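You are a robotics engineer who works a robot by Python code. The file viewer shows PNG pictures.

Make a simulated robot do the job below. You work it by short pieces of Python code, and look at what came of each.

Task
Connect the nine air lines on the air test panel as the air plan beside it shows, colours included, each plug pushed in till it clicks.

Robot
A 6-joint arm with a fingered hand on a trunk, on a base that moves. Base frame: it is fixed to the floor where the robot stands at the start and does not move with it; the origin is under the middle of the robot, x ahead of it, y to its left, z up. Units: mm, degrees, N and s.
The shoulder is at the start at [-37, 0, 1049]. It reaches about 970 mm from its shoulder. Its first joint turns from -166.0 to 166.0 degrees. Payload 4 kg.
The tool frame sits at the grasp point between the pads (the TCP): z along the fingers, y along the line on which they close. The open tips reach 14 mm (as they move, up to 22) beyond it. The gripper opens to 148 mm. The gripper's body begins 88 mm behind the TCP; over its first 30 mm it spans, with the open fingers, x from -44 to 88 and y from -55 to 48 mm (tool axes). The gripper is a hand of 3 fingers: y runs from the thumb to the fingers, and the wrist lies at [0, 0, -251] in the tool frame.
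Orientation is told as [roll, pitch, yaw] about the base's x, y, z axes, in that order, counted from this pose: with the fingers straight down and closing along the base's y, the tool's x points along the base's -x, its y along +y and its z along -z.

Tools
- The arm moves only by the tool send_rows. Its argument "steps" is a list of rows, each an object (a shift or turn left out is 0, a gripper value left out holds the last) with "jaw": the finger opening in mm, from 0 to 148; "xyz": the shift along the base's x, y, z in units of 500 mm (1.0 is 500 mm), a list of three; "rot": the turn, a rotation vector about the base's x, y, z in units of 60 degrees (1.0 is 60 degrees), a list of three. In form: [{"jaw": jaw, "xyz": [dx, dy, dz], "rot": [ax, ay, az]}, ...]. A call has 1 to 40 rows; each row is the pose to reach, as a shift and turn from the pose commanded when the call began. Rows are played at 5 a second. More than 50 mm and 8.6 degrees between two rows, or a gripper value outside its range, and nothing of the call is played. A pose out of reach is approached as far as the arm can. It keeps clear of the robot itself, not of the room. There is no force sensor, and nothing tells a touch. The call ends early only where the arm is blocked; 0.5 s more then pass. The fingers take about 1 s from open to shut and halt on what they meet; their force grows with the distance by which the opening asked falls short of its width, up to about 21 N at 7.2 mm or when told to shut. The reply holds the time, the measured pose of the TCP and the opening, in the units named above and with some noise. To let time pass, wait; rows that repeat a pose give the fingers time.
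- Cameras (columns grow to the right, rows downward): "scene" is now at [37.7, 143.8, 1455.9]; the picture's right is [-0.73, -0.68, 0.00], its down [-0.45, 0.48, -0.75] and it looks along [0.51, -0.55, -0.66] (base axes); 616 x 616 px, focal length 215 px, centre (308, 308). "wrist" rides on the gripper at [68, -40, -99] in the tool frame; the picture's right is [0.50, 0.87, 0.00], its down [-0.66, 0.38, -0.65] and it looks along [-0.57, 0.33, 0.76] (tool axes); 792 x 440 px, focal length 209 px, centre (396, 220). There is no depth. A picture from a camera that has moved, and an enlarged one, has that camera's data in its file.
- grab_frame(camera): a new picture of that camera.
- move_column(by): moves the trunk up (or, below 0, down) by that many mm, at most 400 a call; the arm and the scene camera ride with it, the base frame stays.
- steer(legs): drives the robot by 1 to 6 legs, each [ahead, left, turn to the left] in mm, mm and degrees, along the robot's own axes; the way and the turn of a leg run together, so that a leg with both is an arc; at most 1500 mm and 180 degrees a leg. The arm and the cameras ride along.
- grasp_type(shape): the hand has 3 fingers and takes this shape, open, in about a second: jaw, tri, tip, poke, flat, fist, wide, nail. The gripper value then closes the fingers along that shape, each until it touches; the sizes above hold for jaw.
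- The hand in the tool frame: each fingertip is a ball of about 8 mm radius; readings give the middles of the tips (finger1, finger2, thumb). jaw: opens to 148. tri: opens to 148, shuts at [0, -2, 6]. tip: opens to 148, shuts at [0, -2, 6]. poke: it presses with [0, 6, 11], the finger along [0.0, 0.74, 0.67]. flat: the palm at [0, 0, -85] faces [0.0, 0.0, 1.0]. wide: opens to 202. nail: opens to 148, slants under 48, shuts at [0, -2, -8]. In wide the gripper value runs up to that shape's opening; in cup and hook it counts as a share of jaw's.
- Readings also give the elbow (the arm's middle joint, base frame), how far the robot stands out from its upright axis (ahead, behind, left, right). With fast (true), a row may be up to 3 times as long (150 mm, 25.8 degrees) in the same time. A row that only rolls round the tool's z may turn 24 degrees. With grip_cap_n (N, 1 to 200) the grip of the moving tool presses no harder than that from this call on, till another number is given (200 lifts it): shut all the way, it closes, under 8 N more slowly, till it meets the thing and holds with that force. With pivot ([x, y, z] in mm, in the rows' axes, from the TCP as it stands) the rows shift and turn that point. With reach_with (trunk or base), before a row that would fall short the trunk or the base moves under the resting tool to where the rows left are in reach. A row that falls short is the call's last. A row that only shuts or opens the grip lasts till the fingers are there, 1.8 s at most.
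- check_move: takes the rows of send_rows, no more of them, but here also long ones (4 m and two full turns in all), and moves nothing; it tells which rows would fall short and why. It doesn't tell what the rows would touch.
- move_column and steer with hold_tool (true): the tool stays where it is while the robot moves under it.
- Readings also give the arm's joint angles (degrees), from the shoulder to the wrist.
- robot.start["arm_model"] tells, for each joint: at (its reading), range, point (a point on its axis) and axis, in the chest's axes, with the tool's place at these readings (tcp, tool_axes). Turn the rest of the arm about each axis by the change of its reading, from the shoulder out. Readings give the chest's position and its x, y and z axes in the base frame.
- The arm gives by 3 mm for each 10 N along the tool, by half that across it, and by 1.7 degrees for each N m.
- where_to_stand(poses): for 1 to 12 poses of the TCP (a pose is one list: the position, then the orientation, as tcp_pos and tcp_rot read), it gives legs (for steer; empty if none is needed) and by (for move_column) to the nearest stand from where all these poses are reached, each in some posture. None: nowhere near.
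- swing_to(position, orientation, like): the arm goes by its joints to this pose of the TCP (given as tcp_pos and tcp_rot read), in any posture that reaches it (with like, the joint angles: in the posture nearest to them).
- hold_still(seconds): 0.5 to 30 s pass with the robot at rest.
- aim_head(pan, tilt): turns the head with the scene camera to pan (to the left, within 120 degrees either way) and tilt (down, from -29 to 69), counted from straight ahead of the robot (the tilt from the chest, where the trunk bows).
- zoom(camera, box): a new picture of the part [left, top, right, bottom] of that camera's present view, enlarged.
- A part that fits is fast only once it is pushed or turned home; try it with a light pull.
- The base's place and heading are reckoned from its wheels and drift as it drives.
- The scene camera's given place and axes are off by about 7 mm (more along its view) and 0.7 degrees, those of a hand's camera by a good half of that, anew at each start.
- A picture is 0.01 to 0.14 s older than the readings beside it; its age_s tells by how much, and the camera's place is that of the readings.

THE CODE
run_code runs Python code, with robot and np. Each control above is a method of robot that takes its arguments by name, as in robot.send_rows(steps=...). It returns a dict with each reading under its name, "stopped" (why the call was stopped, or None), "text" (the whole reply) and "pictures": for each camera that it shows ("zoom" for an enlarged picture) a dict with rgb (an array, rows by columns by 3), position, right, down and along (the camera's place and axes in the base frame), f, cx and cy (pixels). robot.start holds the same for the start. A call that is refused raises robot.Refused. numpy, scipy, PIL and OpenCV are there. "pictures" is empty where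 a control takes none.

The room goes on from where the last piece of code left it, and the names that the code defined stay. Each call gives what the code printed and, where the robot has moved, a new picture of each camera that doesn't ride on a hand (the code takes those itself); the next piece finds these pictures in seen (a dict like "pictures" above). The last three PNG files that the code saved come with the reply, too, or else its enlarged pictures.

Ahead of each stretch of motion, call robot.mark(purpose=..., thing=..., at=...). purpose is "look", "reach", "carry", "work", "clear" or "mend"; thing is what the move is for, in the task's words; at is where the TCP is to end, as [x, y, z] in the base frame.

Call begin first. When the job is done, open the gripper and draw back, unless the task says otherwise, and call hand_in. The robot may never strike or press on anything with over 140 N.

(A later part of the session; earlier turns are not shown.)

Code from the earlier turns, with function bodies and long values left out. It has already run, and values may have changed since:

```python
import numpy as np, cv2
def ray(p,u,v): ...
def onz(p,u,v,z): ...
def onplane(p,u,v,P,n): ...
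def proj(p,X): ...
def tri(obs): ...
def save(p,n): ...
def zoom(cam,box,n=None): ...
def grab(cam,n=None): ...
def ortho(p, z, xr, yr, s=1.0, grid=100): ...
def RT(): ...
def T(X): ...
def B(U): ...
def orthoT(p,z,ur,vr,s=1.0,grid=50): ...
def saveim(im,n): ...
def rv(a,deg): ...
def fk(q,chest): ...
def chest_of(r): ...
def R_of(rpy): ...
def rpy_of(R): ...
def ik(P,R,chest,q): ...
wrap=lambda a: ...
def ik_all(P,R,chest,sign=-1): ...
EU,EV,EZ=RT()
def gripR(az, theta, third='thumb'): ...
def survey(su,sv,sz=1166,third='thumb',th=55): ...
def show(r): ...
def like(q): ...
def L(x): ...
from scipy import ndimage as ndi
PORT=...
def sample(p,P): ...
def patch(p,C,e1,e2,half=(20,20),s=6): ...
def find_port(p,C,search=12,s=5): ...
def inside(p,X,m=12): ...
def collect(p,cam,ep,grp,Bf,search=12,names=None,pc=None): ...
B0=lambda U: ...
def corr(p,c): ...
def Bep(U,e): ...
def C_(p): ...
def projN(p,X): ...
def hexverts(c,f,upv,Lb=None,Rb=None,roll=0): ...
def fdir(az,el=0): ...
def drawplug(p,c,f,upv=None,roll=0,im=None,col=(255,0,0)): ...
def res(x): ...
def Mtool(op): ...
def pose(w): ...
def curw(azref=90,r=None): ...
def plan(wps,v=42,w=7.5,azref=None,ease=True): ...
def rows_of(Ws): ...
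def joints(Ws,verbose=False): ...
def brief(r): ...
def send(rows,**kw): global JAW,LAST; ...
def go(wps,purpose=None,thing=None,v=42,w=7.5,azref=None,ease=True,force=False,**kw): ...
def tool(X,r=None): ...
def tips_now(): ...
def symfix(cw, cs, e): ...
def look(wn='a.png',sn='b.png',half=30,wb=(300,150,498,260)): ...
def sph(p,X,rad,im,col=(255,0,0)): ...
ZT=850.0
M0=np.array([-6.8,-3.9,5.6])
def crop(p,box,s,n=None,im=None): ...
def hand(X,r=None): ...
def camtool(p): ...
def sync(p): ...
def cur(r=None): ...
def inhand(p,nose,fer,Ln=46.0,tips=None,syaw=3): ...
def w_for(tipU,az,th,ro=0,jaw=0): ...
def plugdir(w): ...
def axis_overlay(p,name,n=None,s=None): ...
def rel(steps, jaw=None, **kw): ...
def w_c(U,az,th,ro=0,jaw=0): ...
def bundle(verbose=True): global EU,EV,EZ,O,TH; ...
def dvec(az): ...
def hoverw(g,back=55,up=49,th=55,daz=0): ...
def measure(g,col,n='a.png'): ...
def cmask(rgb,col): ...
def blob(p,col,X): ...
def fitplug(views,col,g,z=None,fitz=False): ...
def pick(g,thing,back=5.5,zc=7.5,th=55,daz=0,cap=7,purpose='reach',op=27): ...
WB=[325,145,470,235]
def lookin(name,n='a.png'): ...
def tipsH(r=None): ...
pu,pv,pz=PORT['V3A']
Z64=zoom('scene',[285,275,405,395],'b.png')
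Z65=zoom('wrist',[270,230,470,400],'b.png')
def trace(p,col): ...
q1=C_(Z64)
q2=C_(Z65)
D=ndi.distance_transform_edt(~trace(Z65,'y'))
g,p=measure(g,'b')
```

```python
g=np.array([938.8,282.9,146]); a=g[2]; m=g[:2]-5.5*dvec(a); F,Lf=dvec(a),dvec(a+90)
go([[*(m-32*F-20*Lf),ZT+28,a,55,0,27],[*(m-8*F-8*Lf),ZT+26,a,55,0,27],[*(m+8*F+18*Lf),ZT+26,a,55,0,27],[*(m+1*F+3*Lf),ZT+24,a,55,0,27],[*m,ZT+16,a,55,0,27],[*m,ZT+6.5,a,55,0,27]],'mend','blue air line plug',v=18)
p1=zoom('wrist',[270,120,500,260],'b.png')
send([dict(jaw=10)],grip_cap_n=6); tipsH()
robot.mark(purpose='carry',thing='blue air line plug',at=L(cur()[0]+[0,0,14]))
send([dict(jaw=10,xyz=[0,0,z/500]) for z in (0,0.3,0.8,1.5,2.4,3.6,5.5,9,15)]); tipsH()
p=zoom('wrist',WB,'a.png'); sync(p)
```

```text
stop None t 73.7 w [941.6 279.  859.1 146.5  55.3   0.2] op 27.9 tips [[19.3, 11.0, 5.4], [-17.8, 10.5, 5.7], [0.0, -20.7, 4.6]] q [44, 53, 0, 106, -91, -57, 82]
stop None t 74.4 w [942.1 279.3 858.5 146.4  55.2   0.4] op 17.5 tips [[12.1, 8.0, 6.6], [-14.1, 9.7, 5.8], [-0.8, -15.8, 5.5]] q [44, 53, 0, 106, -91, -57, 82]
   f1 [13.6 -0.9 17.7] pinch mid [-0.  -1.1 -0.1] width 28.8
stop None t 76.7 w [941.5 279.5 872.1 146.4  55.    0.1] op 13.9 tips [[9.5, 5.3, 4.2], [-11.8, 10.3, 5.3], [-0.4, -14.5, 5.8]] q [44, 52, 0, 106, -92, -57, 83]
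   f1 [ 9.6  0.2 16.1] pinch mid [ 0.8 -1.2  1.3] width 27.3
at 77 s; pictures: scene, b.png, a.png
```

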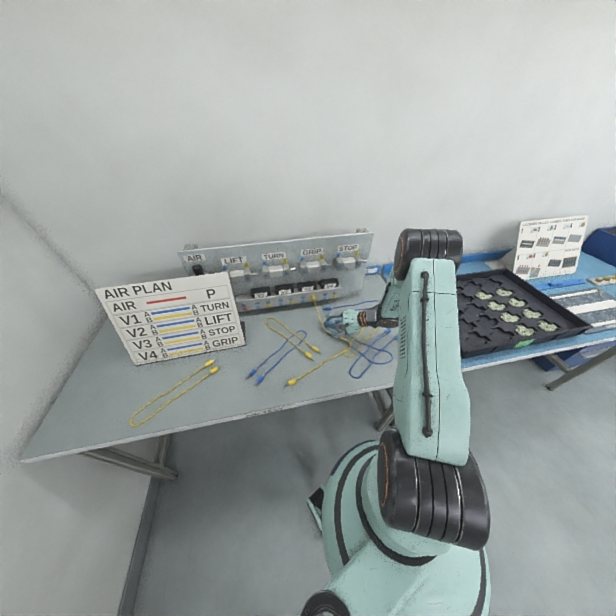

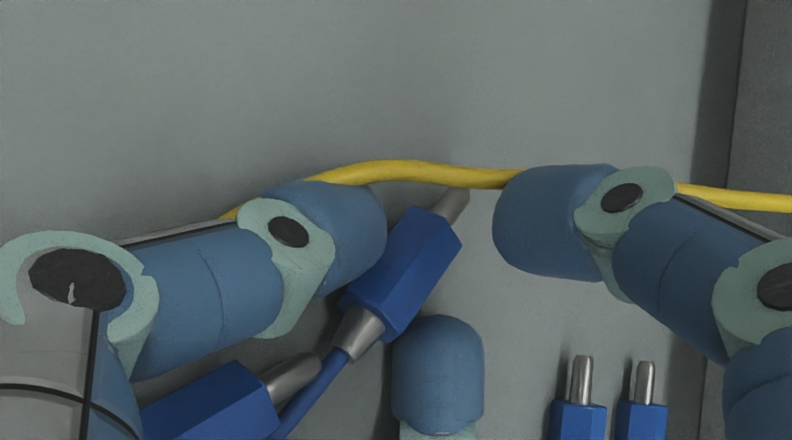

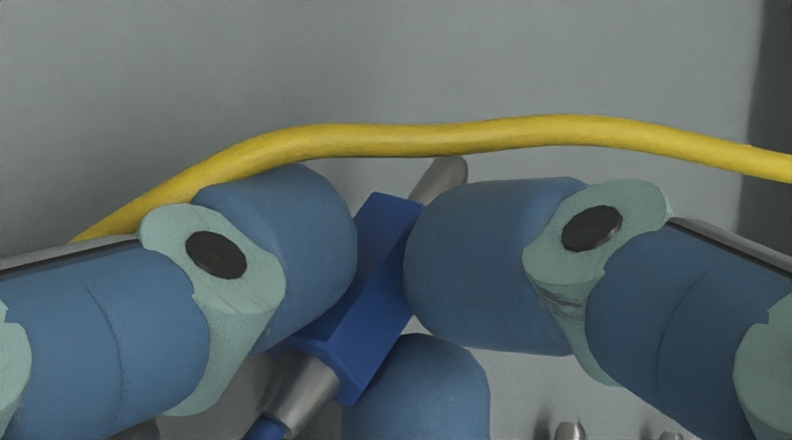

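```python
send([dict(jaw=0,xyz=[0,0,z/500]) for z in (1,2,3,4)],grip_cap_n=14); tipsH()
p=zoom('wrist',WB,'a.png'); sync(p)
c=proj(C_(seen['scene']),cur()[0]+cur()[1]@M0); ps=zoom('scene',[c[0]-50,c[1]-50,c[0]+50,c[1]+50]); crop(ps,(230,230,390,390),4,'b.png');
```

```text
stop None t 78.0 w [942.  281.  874.6 146.4  55.    0.1] op 0.1 tips [[7.6, 3.9, 5.5], [-6.8, 3.6, 6.1], [0.4, -9.2, 6.3]] q [44, 51, 0, 106, -92, -57, 83]
   f1 [ 9.3  0.4 13.5] pinch mid [2.6 0.8 2.7] width 14.7
at 78 s; pictures: scene, a.png, b.png
```

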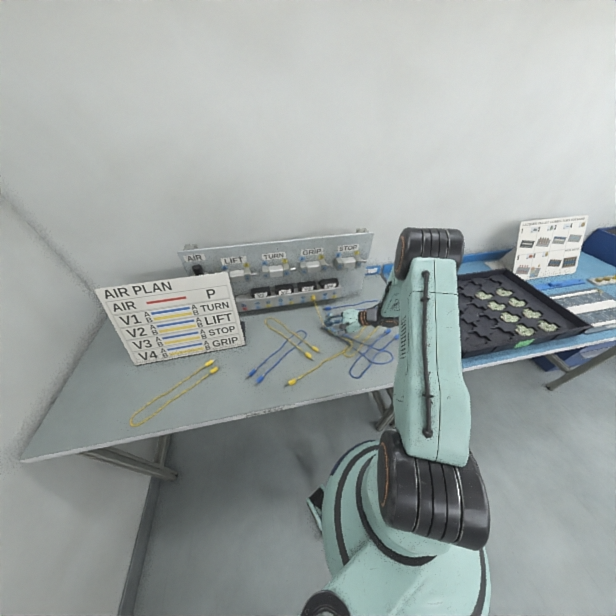

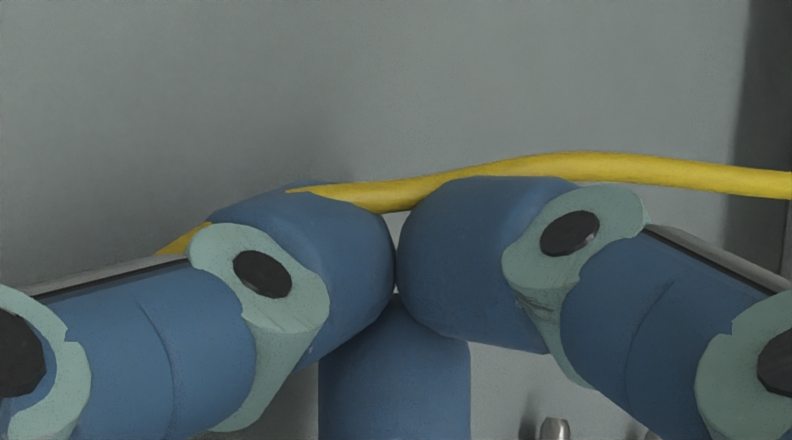

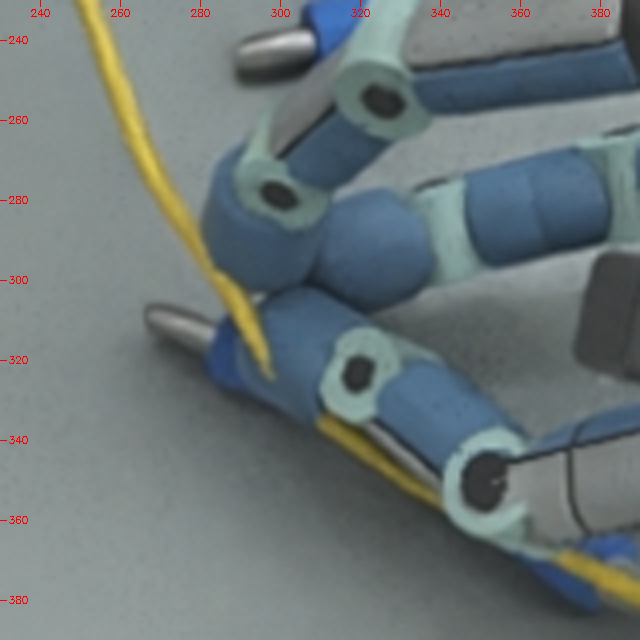

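```python
r=go([hoverw(g,back=42,up=44)],'mend','blue air line plug',v=30)
g,p=measure(g,'b')
```

```text
stop None t 79.0 w [979.5 255.1 893.9 146.   54.8  -0.1] op 26.4 tips [[18.9, 9.6, 6.1], [-19.5, 10.1, 6.0], [0.8, -21.5, 5.8]] q [49, 48, 0, 109, -96, -59, 83]
plug [939.5 285.2 141.8 857.5] 0.15
at 79 s; pictures: scene, a.png
```

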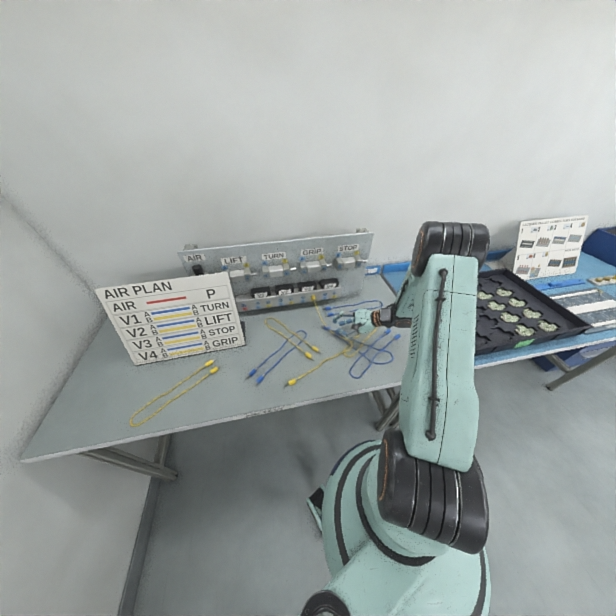

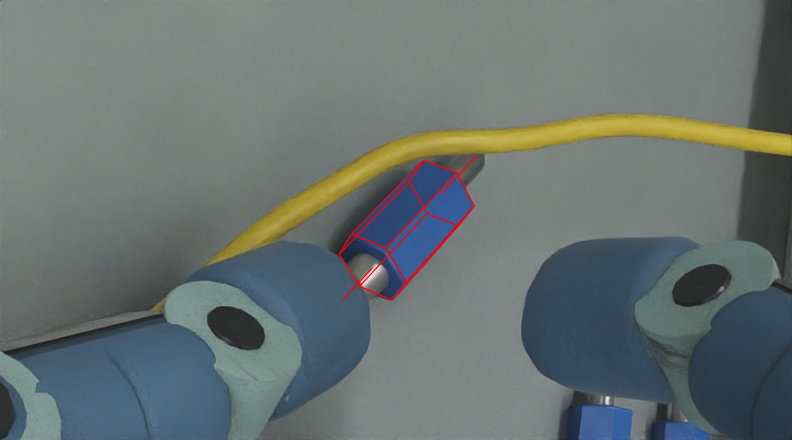

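```python
def pick(g,thing,back=5.5,zc=6.5,th=55,daz=0,purpose='reach',op=27,j2=6,cap=6,top=(0,22)):
    m=np.array(g[:2])-back*dvec(g[2]); a=g[2]+daz
    go([[*(m-14*dvec(a)),ZT+27,a,th,0,op],[*(m-1*dvec(a)),ZT+15,a,th,0,op],[*m,ZT+zc,a,th,0,op]],purpose,thing,v=16)
    f=fdir(a)
    rows=[dict(jaw=10)]+[dict(jaw=10,xyz=[0,0,z/500]) for z in (0,0.4,1,1.8,3,5)]
    rows+=[dict(jaw=j2,xyz=[float(x) for x in (f*top[0]*s+EZ*(5+(top[1]-5)*t))/500]) for s,t in ((0.1,0.2),(0.45,0.5),(1,1))]
    robot.mark(purpose='carry' if purpose=='reach' else purpose,thing=thing,at=L(cur()[0]+f*top[0]+[0,0,top[1]]))
    send(rows,grip_cap_n=cap); tipsH()
    p=zoom('wrist',WB,'a.png'); sync(p); return p
p=pick(g,'blue air line plug',purpose='mend',top=(-16,24))
```

```text
stop None t 80.7 w [942.5 279.5 860.3 141.8  55.1   0. ] op 27.0 tips [[18.9, 9.9, 5.3], [-16.2, 11.8, 5.1], [-0.6, -17.2, 4.8]] q [43, 52, 0, 109, -85, -56, 79]
stop None t 83.2 w [956.2 272.5 879.5 141.7  54.9   0. ] op 12.6 tips [[8.0, 4.9, 3.5], [-11.1, 9.6, 5.8], [0.3, -15.7, 5.7]] q [45, 49, 0, 110, -88, -56, 81]
   f1 [ 8.2 -0.2 15.3] pinch mid [ 1.1 -0.   1.3] width 27.7
at 83 s; pictures: scene, a.png
```

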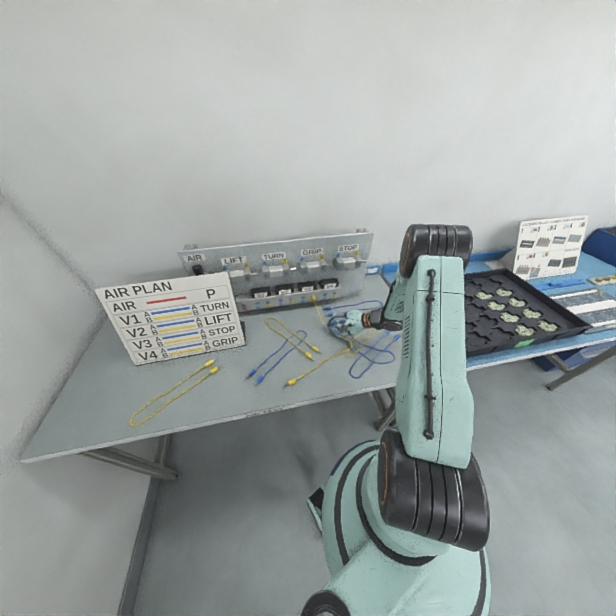

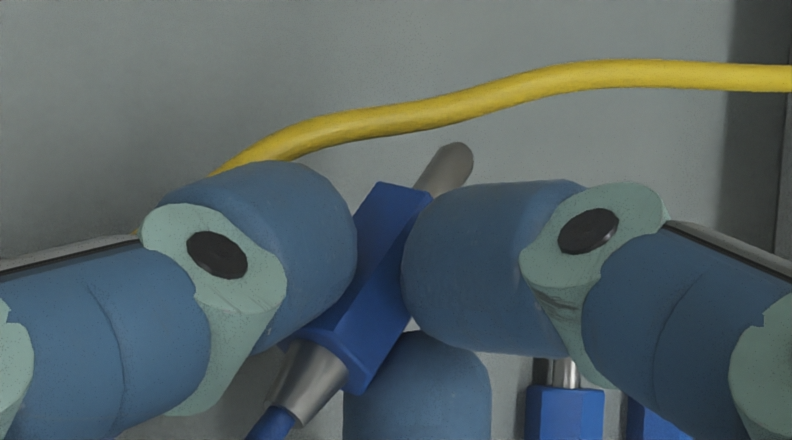

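```python
r=go([[958,270,908,138,55,0,6],[935,282,930,128,55,0,6]],'carry','blue air line plug',v=22,w=6); tipsH()
p1=zoom('wrist',WB,'b.png'); sync(p1)
if r['opening']>8.5:
    r=go([[880,312,932,108,54,0,6],[865,345,930,95,52,0,6],[pu,pv-46,pz,90,50,0,6]],'carry','blue air line plug',v=22,w=6); tipsH()
    p,X=lookin('V3A')
```

```text
stop None t 84.5 w [937.  280.7 928.6 127.9  55.    0.3] op 12.6 tips [[8.0, 4.9, 3.5], [-11.1, 9.6, 5.8], [0.3, -15.7, 5.7]] q [40, 39, 0, 122, -69, -51, 79]
   f1 [ 8.2 -0.2 15.3] pinch mid [ 1.1 -0.   1.3] width 27.7
stop None t 86.8 w [861.6 376.3 927.6  90.1  49.9   0.2] op 5.7 tips [[9.0, 4.6, 6.3], [-9.2, 5.5, 4.7], [-0.4, -11.1, 5.9]] q [13, 39, 0, 113, 10, -27, 56]
   f1 [10.9  0.5 14.3] pinch mid [1.1 0.  2. ] width 18.8
w [860.9 376.8 926.6  90.   49.9   0.1] port off [-0.6 -0.  -1.7]
at 87 s; pictures: scene, b.png, a.png
```

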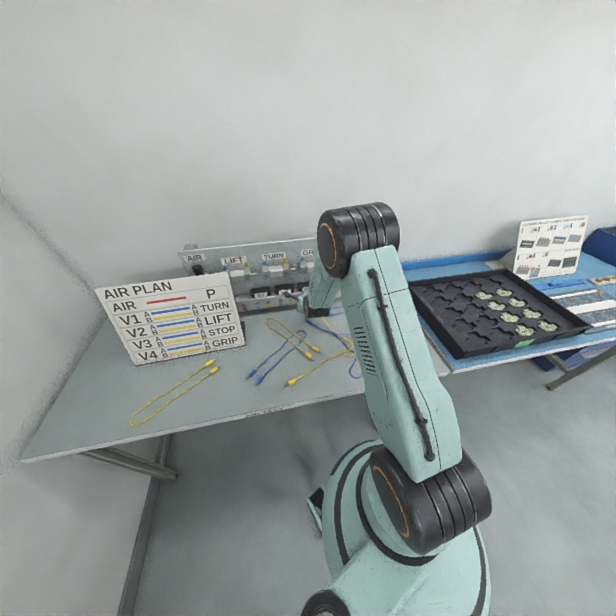

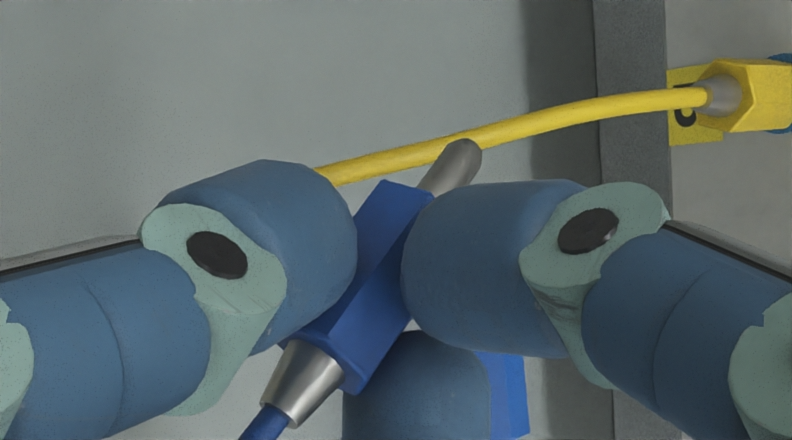

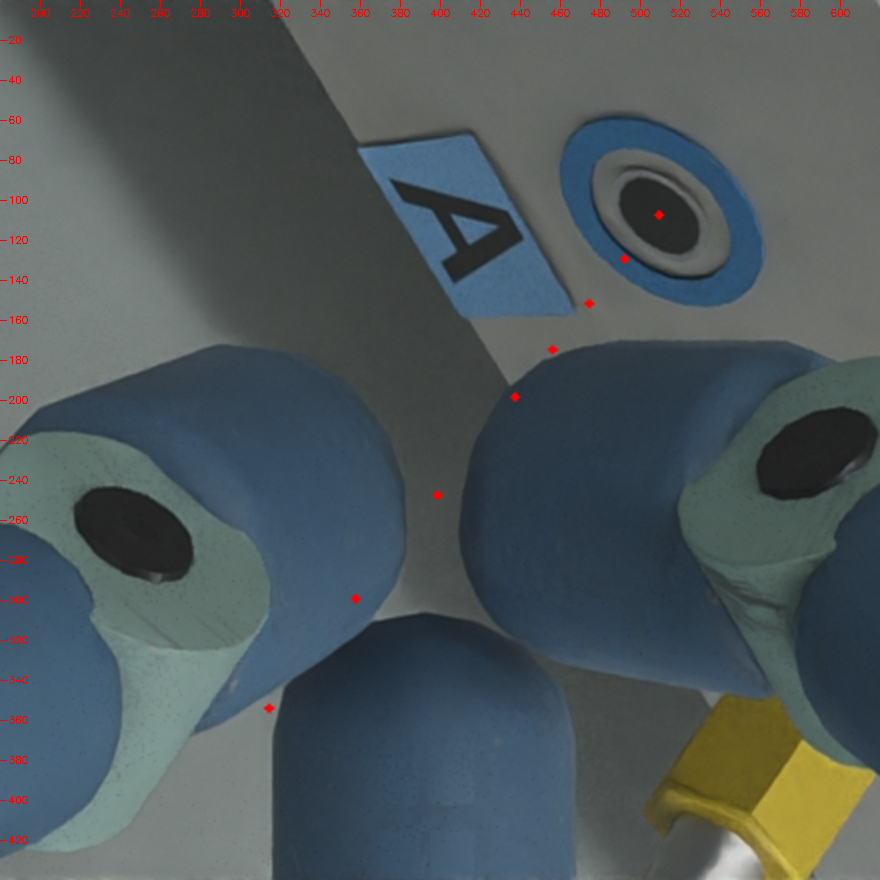

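```python
W9=grab('wrist','a.png')
Z64=zoom('scene',[285,275,405,395],'b.png')
```

```text
at 87 s; pictures: a.png, b.png
```

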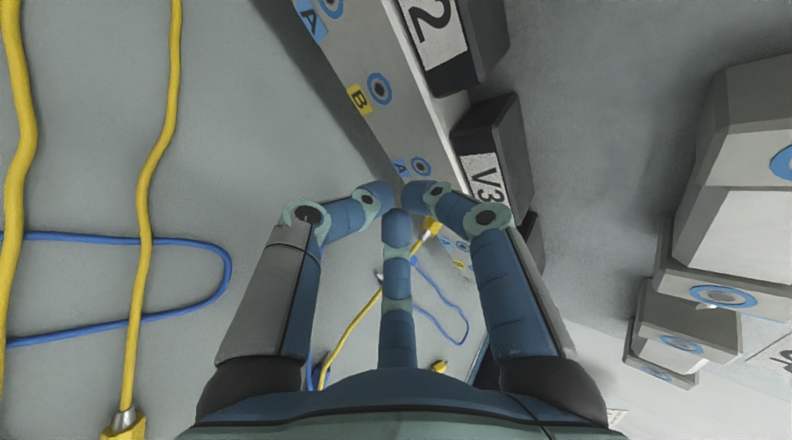

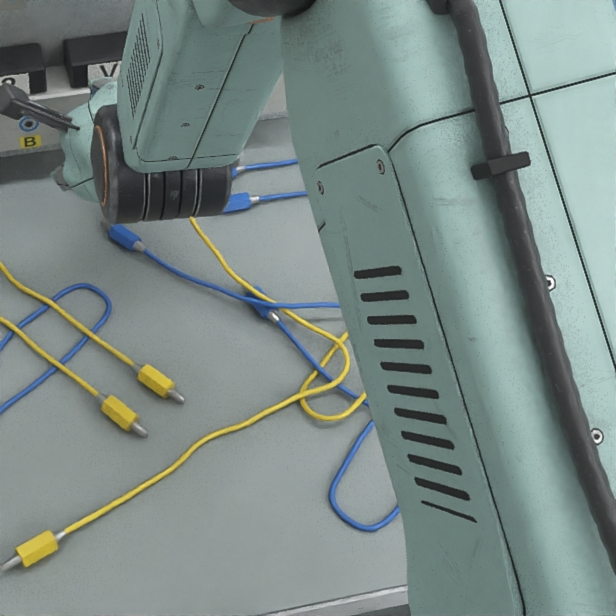

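```python
x,e=fitplug([C_(Z64)],'b',(868,335,135)); print(x,e); g=x[:3]
r=go([[872,345,935,100,52,0,18],hoverw(g,back=45,up=55)],'mend','blue air line plug',v=36)
g,p=measure(g,'b')
W9=grab('wrist','b.png')
```

```text
[874.4 338.2 127.9 857.5] 0.58
stop None t 88.8 w [906.2 298.5 905.8 128.2  55.1   0.2] op 26.4 tips [[17.7, 9.7, 6.0], [-18.5, 10.9, 6.3], [-0.4, -21.6, 5.6]] q [36, 43, 0, 119, -63, -50, 77]
plug [873.1 339.1 125.5 857.5] 0.22
at 89 s; pictures: scene, a.png, b.png
```

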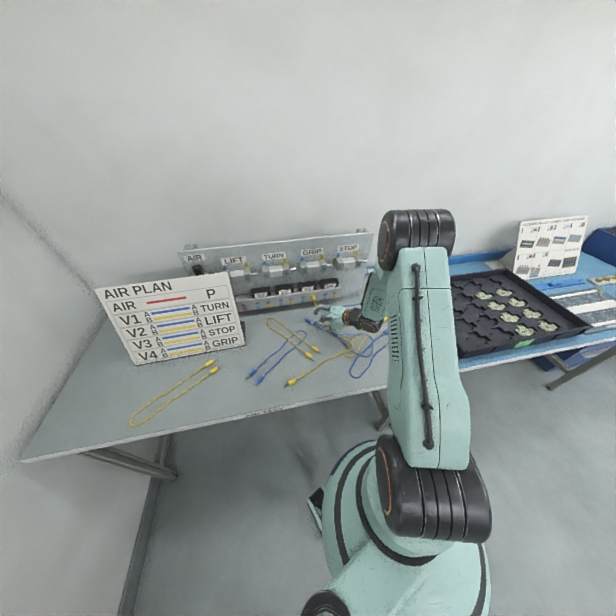

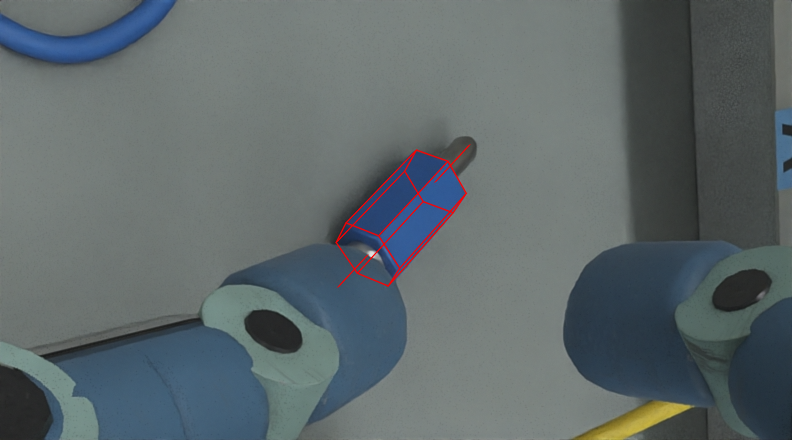

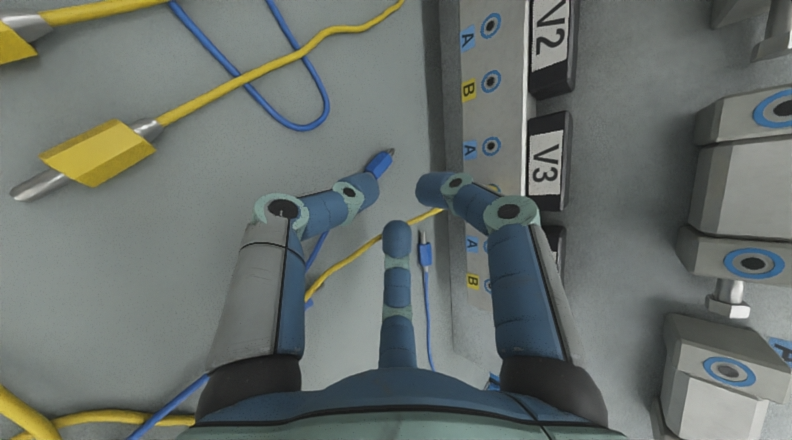

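```python
p=pick(g,'blue air line plug',purpose='mend',top=(0,22))
a=g[2]
r=go([[868,345,pz+1,a-3,55,0,6]],'carry','blue air line plug',v=18,w=5); tipsH()
WB2=[290,145,500,300]
p1=zoom('wrist',WB2,'b.png'); sync(p1)
W9=grab('wrist','c.png')
```

```text
stop None t 90.5 w [876.5 332.2 860.3 125.5  55.8  -0.1] op 26.6 tips [[17.7, 9.7, 6.0], [-14.9, 13.0, 5.2], [0.3, -19.5, 5.5]] q [30, 51, 0, 113, -53, -50, 73]
stop None t 93.4 w [876.2 334.3 878.  125.7  55.3  -0.1] op 11.8 tips [[7.5, 4.5, 4.9], [-10.0, 8.3, 5.0], [-0.1, -11.7, 4.2]] q [30, 48, 0, 114, -54, -48, 75]
   f1 [ 8.9 -0.1 14. ] pinch mid [ 0.7 -1.   2.7] width 22.3
stop None t 94.8 w [867.3 345.7 925.5 122.6  54.8  -0.1] op 11.8 tips [[7.5, 4.5, 4.9], [-10.0, 8.3, 5.0], [-0.1, -11.7, 4.2]] q [28, 41, 0, 115, -53, -43, 80]
   f1 [ 8.9 -0.1 14. ] pinch mid [ 0.7 -1.   2.7] width 22.3
at 95 s; pictures: scene, a.png, b.png, c.png
```

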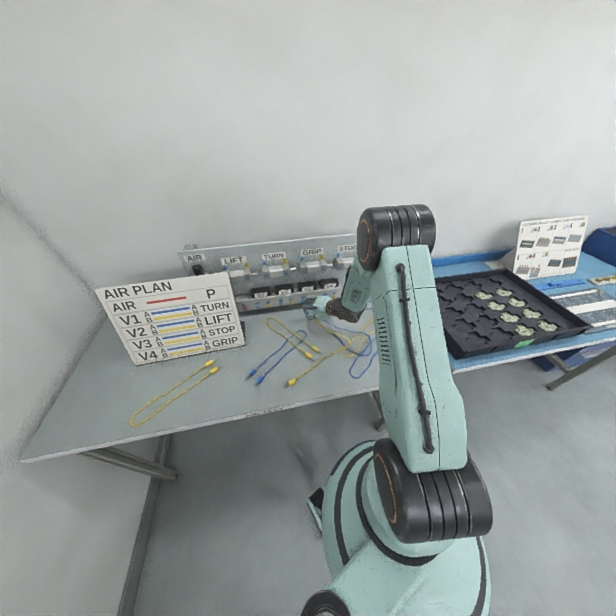

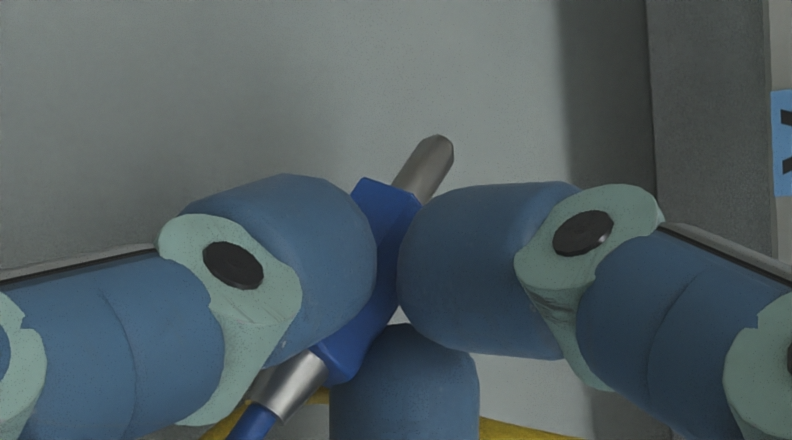

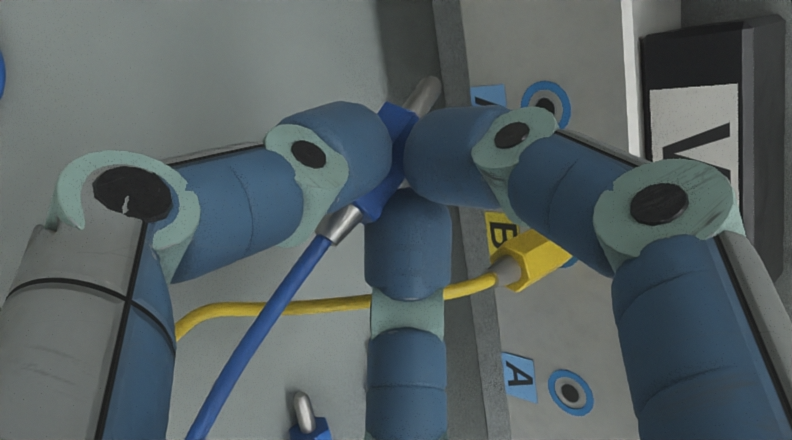

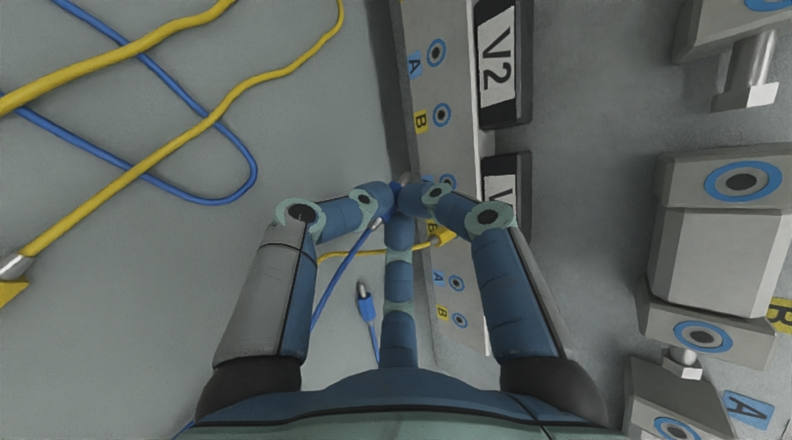

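```python
ims=[]
for w in ([864,362,pz+1,116,54,0,6],[864,370,pz+1,104,52,0,6],[863,374,pz+1,93,50,0,6]):
    r=go([w],'carry','blue air line plug',v=12,w=4); tipsH()
    p1=zoom('wrist',WB2); sync(p1); ims.append(p1['rgb'][:,200:600])
    if r['opening']<7: break
saveim(np.hstack(ims),'b.png')
p,X=lookin('V3A')
```

```text
stop None t 95.8 w [864.  361.7 928.4 116.   54.2   0.2] op 11.8 tips [[7.5, 4.5, 4.9], [-9.1, 7.4, 4.4], [-0.1, -11.7, 4.2]] q [25, 40, 0, 115, -43, -39, 79]
   f1 [ 8.9 -0.1 14. ] pinch mid [ 0.5 -0.4  3. ] width 21.1
stop None t 97.3 w [864.4 369.4 928.2 103.8  52.1   0. ] op 11.8 tips [[7.5, 4.5, 4.9], [-9.1, 7.4, 4.4], [-0.1, -11.7, 4.2]] q [19, 39, 0, 115, -20, -33, 71]
   f1 [ 8.9 -0.1 14. ] pinch mid [ 0.5 -0.4  3. ] width 21.1
stop None t 98.7 w [861.1 375.1 928.   93.1  49.8   0.1] op 11.9 tips [[7.5, 4.5, 4.9], [-9.1, 7.4, 4.4], [-0.1, -11.7, 4.2]] q [15, 39, 0, 114, 3, -27, 60]
   f1 [ 8.9 -0.1 14. ] pinch mid [ 0.5 -0.4  3. ] width 21.1
w [860.8 376.4 927.4  93.1  49.9   0.1] port off [-3.3 -0.   1.9]
at 99 s; pictures: scene, b.png, a.png
```

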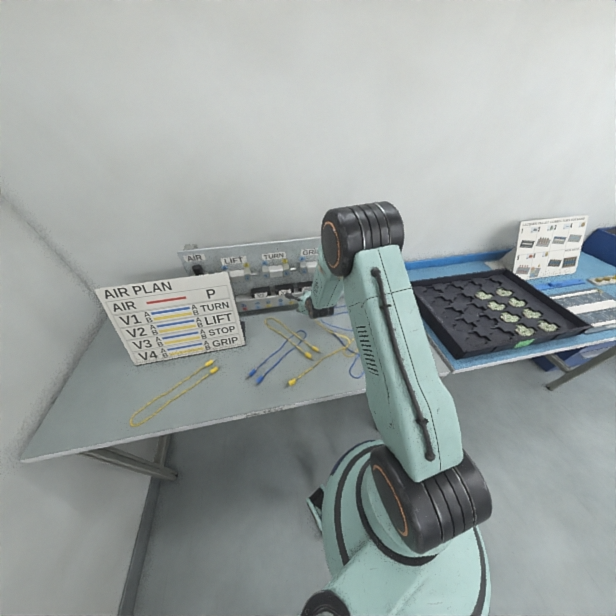

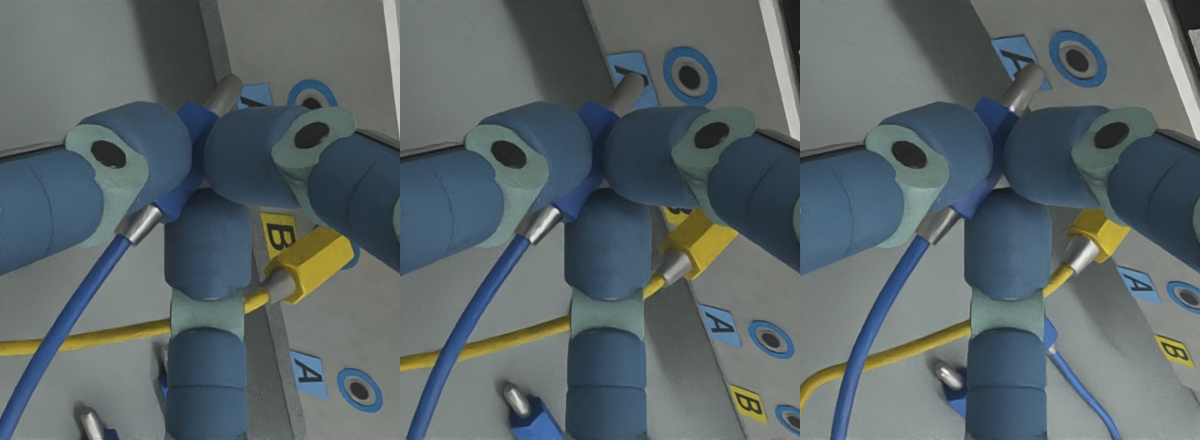

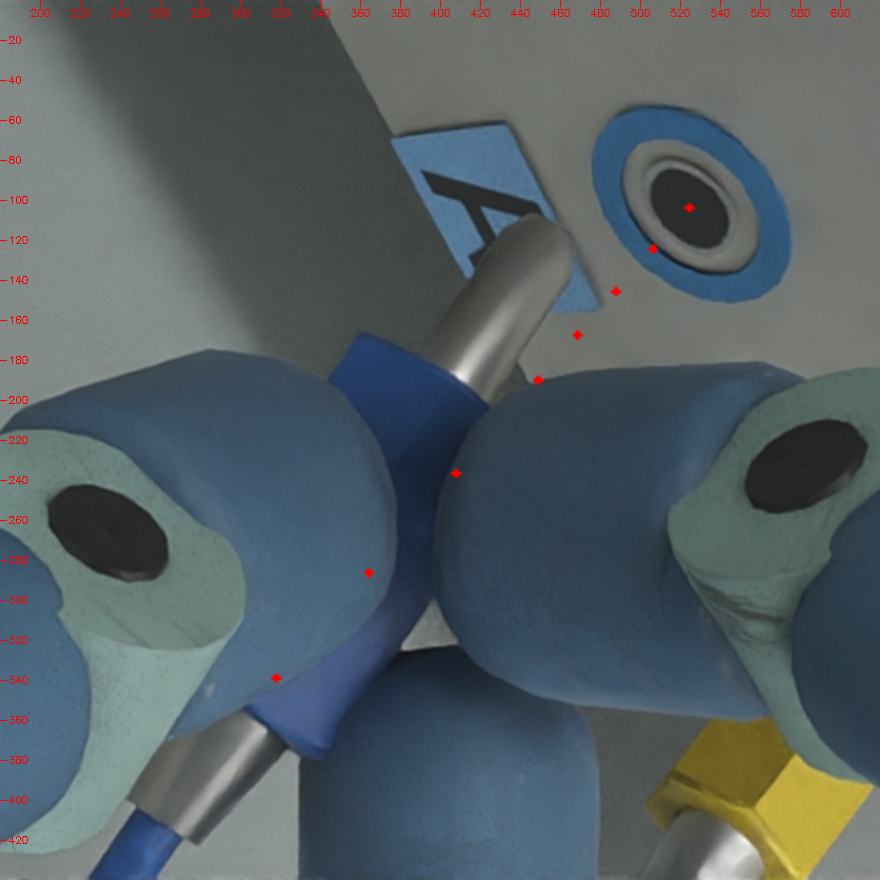

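```python
NT,FT=inhand(p,(445,130),(261,410))
def port_rel(p,name):
    # port centre from this picture, its depth from the ring's size and the model together
    q=C_(p); X,px,c1,c2=find_port(q,B(PORT[name]),5); return T(X),c1
Xp,c1=port_rel(p,'V3A'); print(Xp,c1)
w=w_for(Xp+[0,-3,0],90,47,0,6); print(w,plugdir(w))
r=go([w],'carry','blue air line plug',v=8,w=3); tipsH()
p,X=lookin('V3A')
```

```text
nose [30.6  6.3  2.9] fer [-14.3  -1.6  -5.5] yaw 9.9 pitch 10.4 [0.9 0.9 3.2]
[859.5 422.  928. ] 0.8642655611038208
[866.3 385.4 929.3  90.   47.    0.    6. ] (np.float64(99.8), np.float64(2.5))
stop None t 100.2 w [867.  382.  928.3  90.1  46.7  -0.1] op 10.5 tips [[6.7, 4.2, 3.9], [-8.3, 5.4, 3.5], [0.1, -10.1, 3.8]] q [14, 38, 0, 111, 11, -21, 55]
   f1 [ 7.6 -0.3 13.9] pinch mid [0.2 0.  3.7] width 17.6
w [866.2 382.5 929.1  90.   46.7  -0.1] port off [-1.8 -0.   0.6]
at 100 s; pictures: scene, a.png
```

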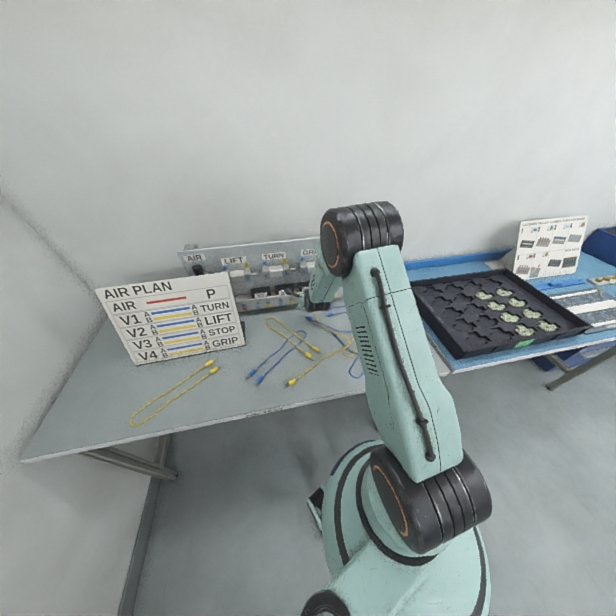

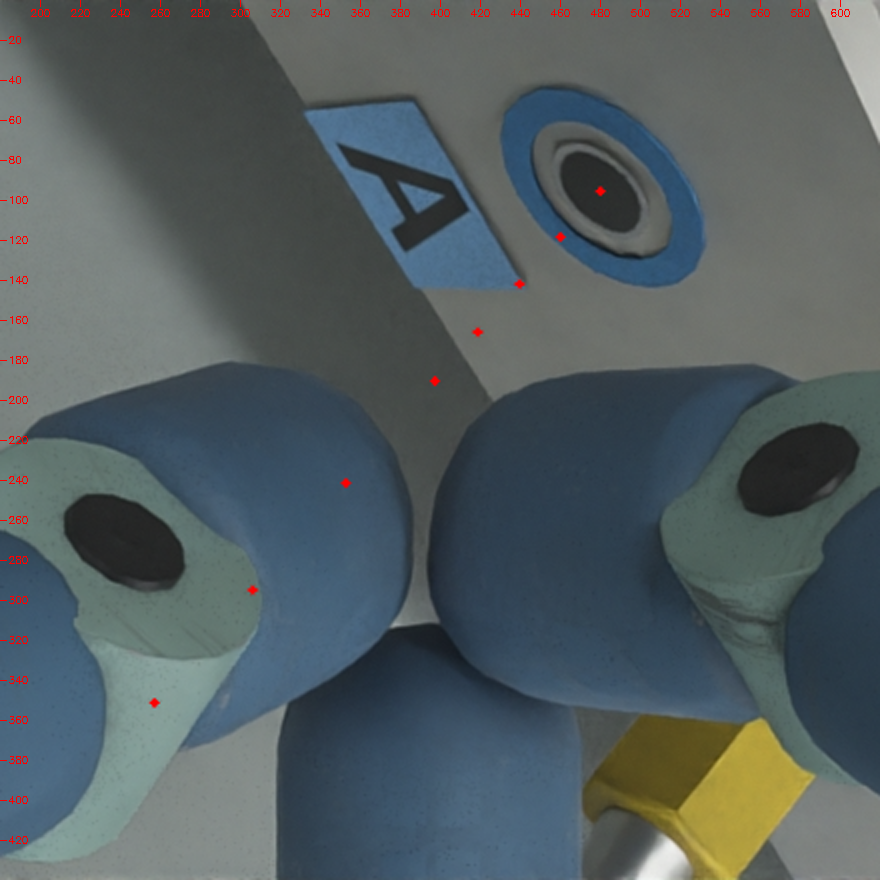

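```python
W9=grab('wrist','a.png')
Z64=zoom('scene',[285,275,405,395],'b.png')
```

```text
at 100 s; pictures: a.png, b.png
```

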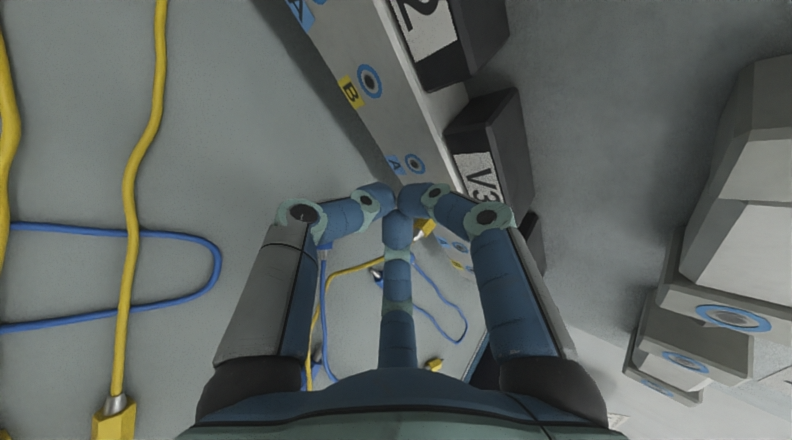

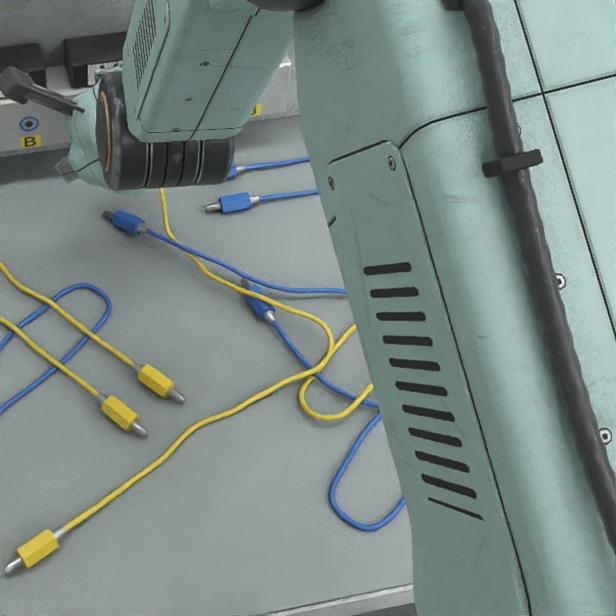

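```python
x,e=fitplug([C_(Z64)],'b',(875,350,140)); print(x,e); g=x[:3]
r=go([[872,350,950,98,45,0,6],[905,300,985,125,40,0,6]],'mend','blue air line plug',v=42)
r=robot.grasp_type(shape='nail'); LAST=r; JAW=148; brief(r)
r=go([[912,308,945,g[2],35,0,60],[910,315,915,g[2],35,0,34]],'mend','blue air line plug',v=25); 
r=robot.hold_still(seconds=0.5); LAST=r; brief(r)
W9=grab('wrist','a.png'); sync(W9)
Z66=zoom('wrist',[290,140,500,280],'b.png')
c=proj(C_(seen['scene']),cur()[0]); Z67=zoom('scene',[c[0]-50,c[1]-50,c[0]+50,c[1]+50]); crop(Z67,(190,190,430,430),3.2,'c.png');
```

```text
[881.  354.2 138.2 857.5] 0.6
stop None t 102.1 w [905.5 301.1 984.9 124.9  40.2   0.1] op 6.6 tips [[8.7, 5.2, 5.0], [-10.6, 5.7, 6.5], [-0.3, -11.0, 5.5]] q [31, 27, 0, 116, -91, -30, 115]
stop None t 103.0 w [905.2 301.3 984.9 125.   40.2   0.1] op 138.5 tips [[66.8, 39.1, 8.3], [-66.3, 38.8, 8.8], [0.0, -77.7, 7.2]] q [31, 27, 0, 116, -91, -30, 115]
stop None t 104.8 w [912.  314.1 914.2 138.1  34.7  -0.1] op 50.7 tips [[23.6, 14.5, -8.2], [-25.1, 13.9, -7.1], [0.4, -37.7, 0.3]] q [32, 39, 0, 106, -107, -34, 118]
stop None t 105.4 w [912.1 314.  914.4 138.1  34.7  -0.1] op 42.5 tips [[20.7, 12.6, -7.9], [-21.8, 12.8, -8.8], [0.0, -32.1, -6.0]] q [32, 39, 0, 106, -107, -33, 118]
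at 105 s; pictures: scene, a.png, b.png, c.png
```

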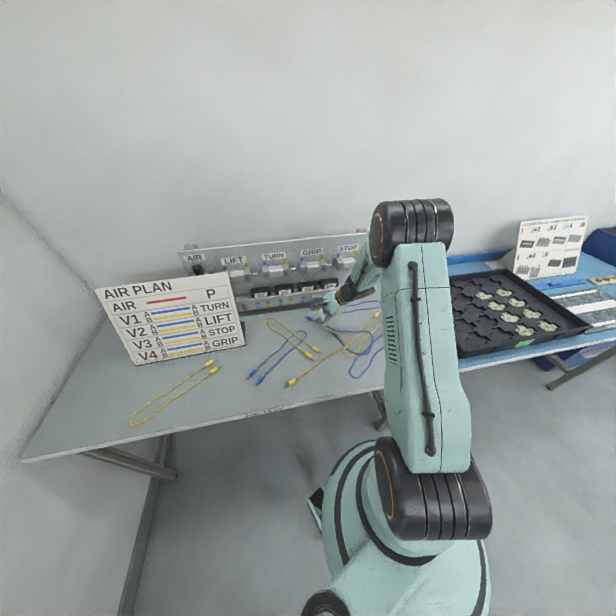

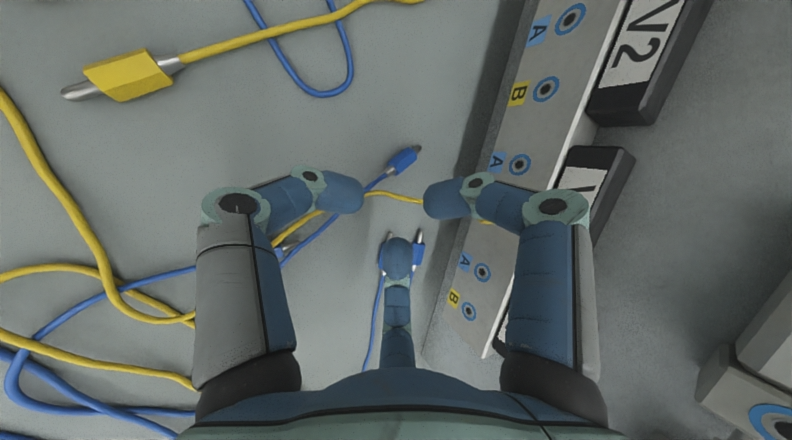

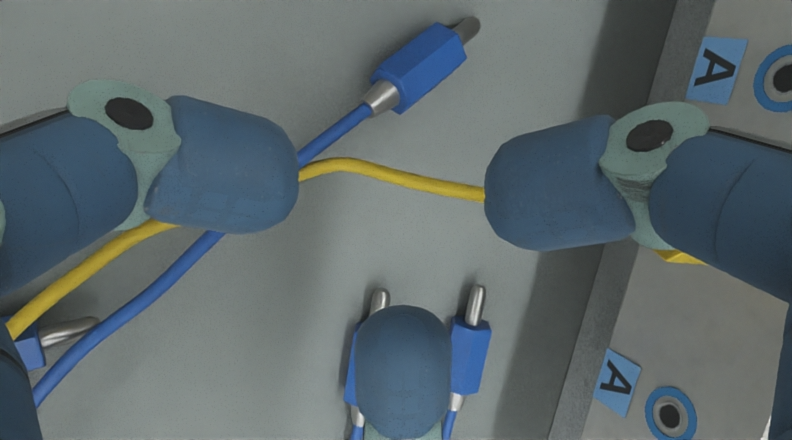

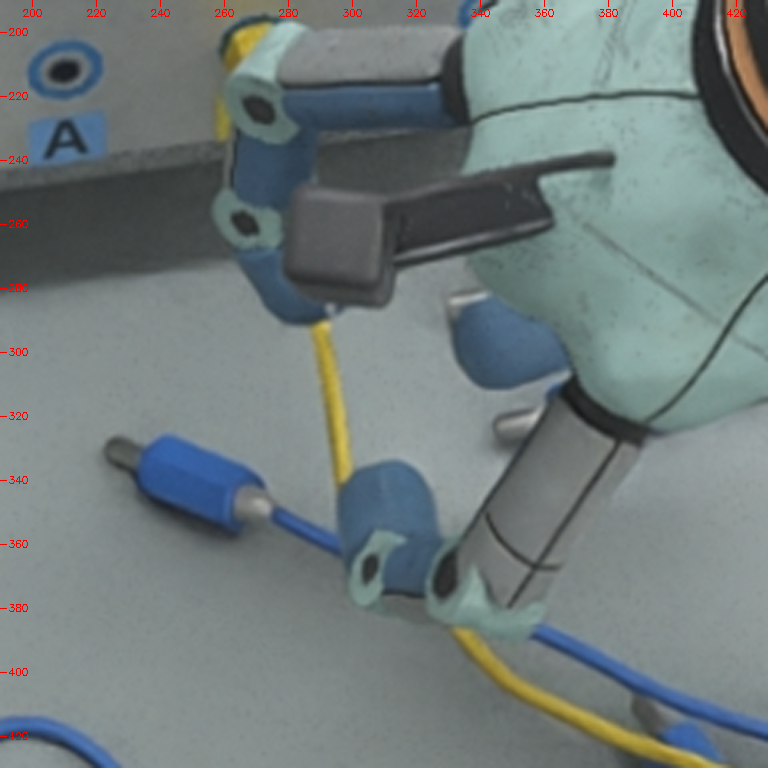

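```python
x,e=fitplug([C_(Z66)],'b',g); print(x,e); g=x[:3]
x,e=fitplug([C_(Z67)],'b',g); print(x,e)
r=robot.grasp_type(shape='jaw'); LAST=r; JAW=148; brief(r)
a=g[2]; m=g[:2]-5.5*dvec(a); F,Lf=dvec(a),dvec(a+90)
r=go([[*(m-35*F+15*Lf),ZT+75,a,46,0,60],[*(m-15*F+38*Lf),ZT+58,a,56,0,27],[*(m-6*F+42*Lf),ZT+40,a,58,0,27]],'mend','blue air line plug',v=22,w=5)
W9=grab('wrist','a.png'); sync(W9)
c=proj(C_(seen['scene']),cur()[0]); Z67=zoom('scene',[c[0]-50,c[1]-50,c[0]+50,c[1]+50]); crop(Z67,(190,190,430,430),3.2,'c.png');
```

```text
[879.5 353.5 134.3 857.5] 0.25
[880.2 354.4 136.1 857.5] 0.54
stop None t 106.4 w [912.1 314.  914.4 138.1  34.7  -0.1] op 142.5 tips [[69.7, 41.1, 8.0], [-68.5, 39.7, 7.1], [0.3, -77.3, 7.2]] q [32, 39, 0, 106, -107, -33, 118]
stop None t 108.5 w [856.2 317.1 891.7 134.5  58.2  -0.2] op 33.4 tips [[19.6, 11.8, 5.9], [-19.6, 11.8, 5.6], [-0.2, -26.0, 5.9]] q [31, 48, 0, 114, -64, -54, 76]
at 109 s; pictures: scene, a.png, c.png
```

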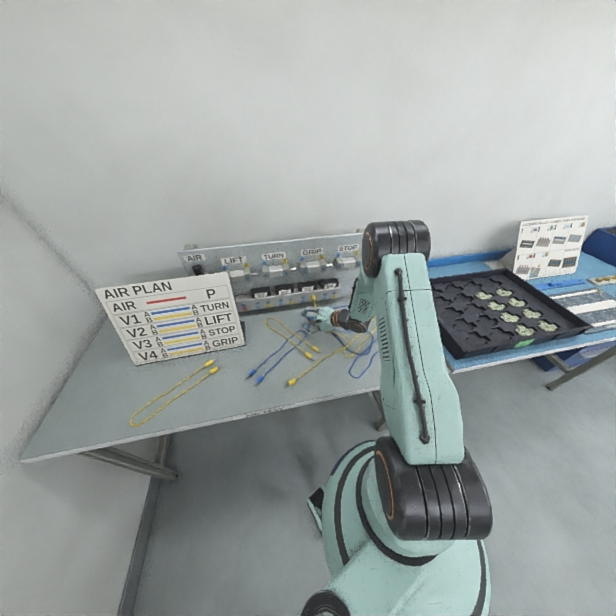

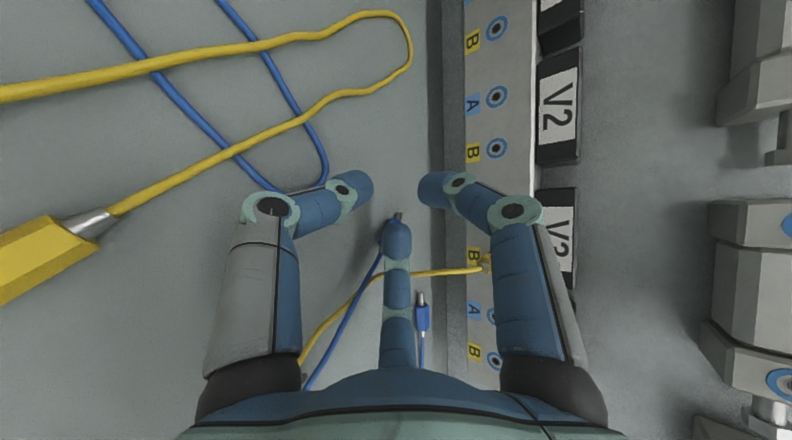

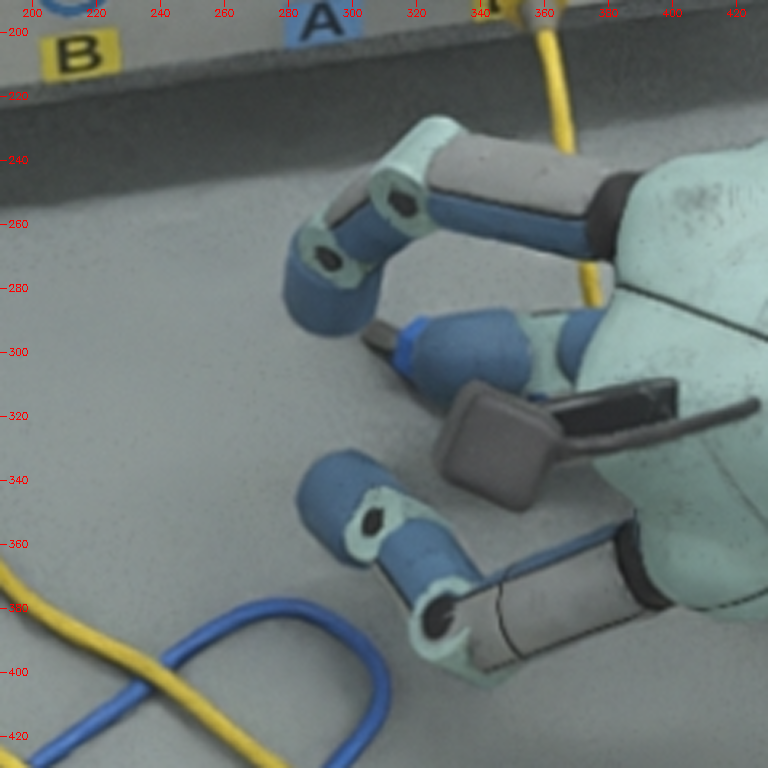

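```python
g=np.array([879.8,353.8,135]); a=g[2]; m=g[:2]-5.5*dvec(a); F,Lf=dvec(a),dvec(a+90)
go([[*(m-2*F+34*Lf),ZT+28,a,58,0,27],[*(m+5*Lf),ZT+26,a,58,0,27],[*m,ZT+17,a,58,0,27],[*m,ZT+6.5,a,58,0,27]],'mend','blue air line plug',v=15)
p1=zoom('wrist',[270,120,500,280],'b.png')
def pinch(top=(0,0,12),j2=6,cap=7):
    t=top[0]*EU+top[1]*EV
    rows=[dict(jaw=10)]+[dict(jaw=10,xyz=[0,0,z/500]) for z in (0,0.4,1,1.8,3,5)]
    rows+=[dict(jaw=j2,xyz=[float(x) for x in (t*s+EZ*(5+(top[2]-5)*k))/500]) for s,k in ((0.1,0.25),(0.45,0.6),(1,1))]
    send(rows,grip_cap_n=cap); tipsH()
    p=zoom('wrist',WB,'a.png'); sync(p); return p
p=pinch((-4,0,12))
```

```text
stop None t 110.4 w [881.9 347.7 859.  134.9  58.1   0.1] op 27.4 tips [[18.7, 11.7, 5.9], [-14.1, 11.2, 4.0], [-0.6, -19.5, 5.3]] q [34, 55, 0, 104, -69, -53, 80]
stop None t 113.6 w [877.4 350.  867.5 135.   58.    0.2] op 8.5 tips [[6.7, 3.5, 2.5], [-6.2, 3.3, 3.5], [0.1, -8.0, 3.6]] q [33, 53, 0, 105, -69, -52, 81]
   f1 [ 6.3  0.3 14.4] pinch mid [0.6 0.5 4.5] width 12.9
at 114 s; pictures: scene, b.png, a.png
```

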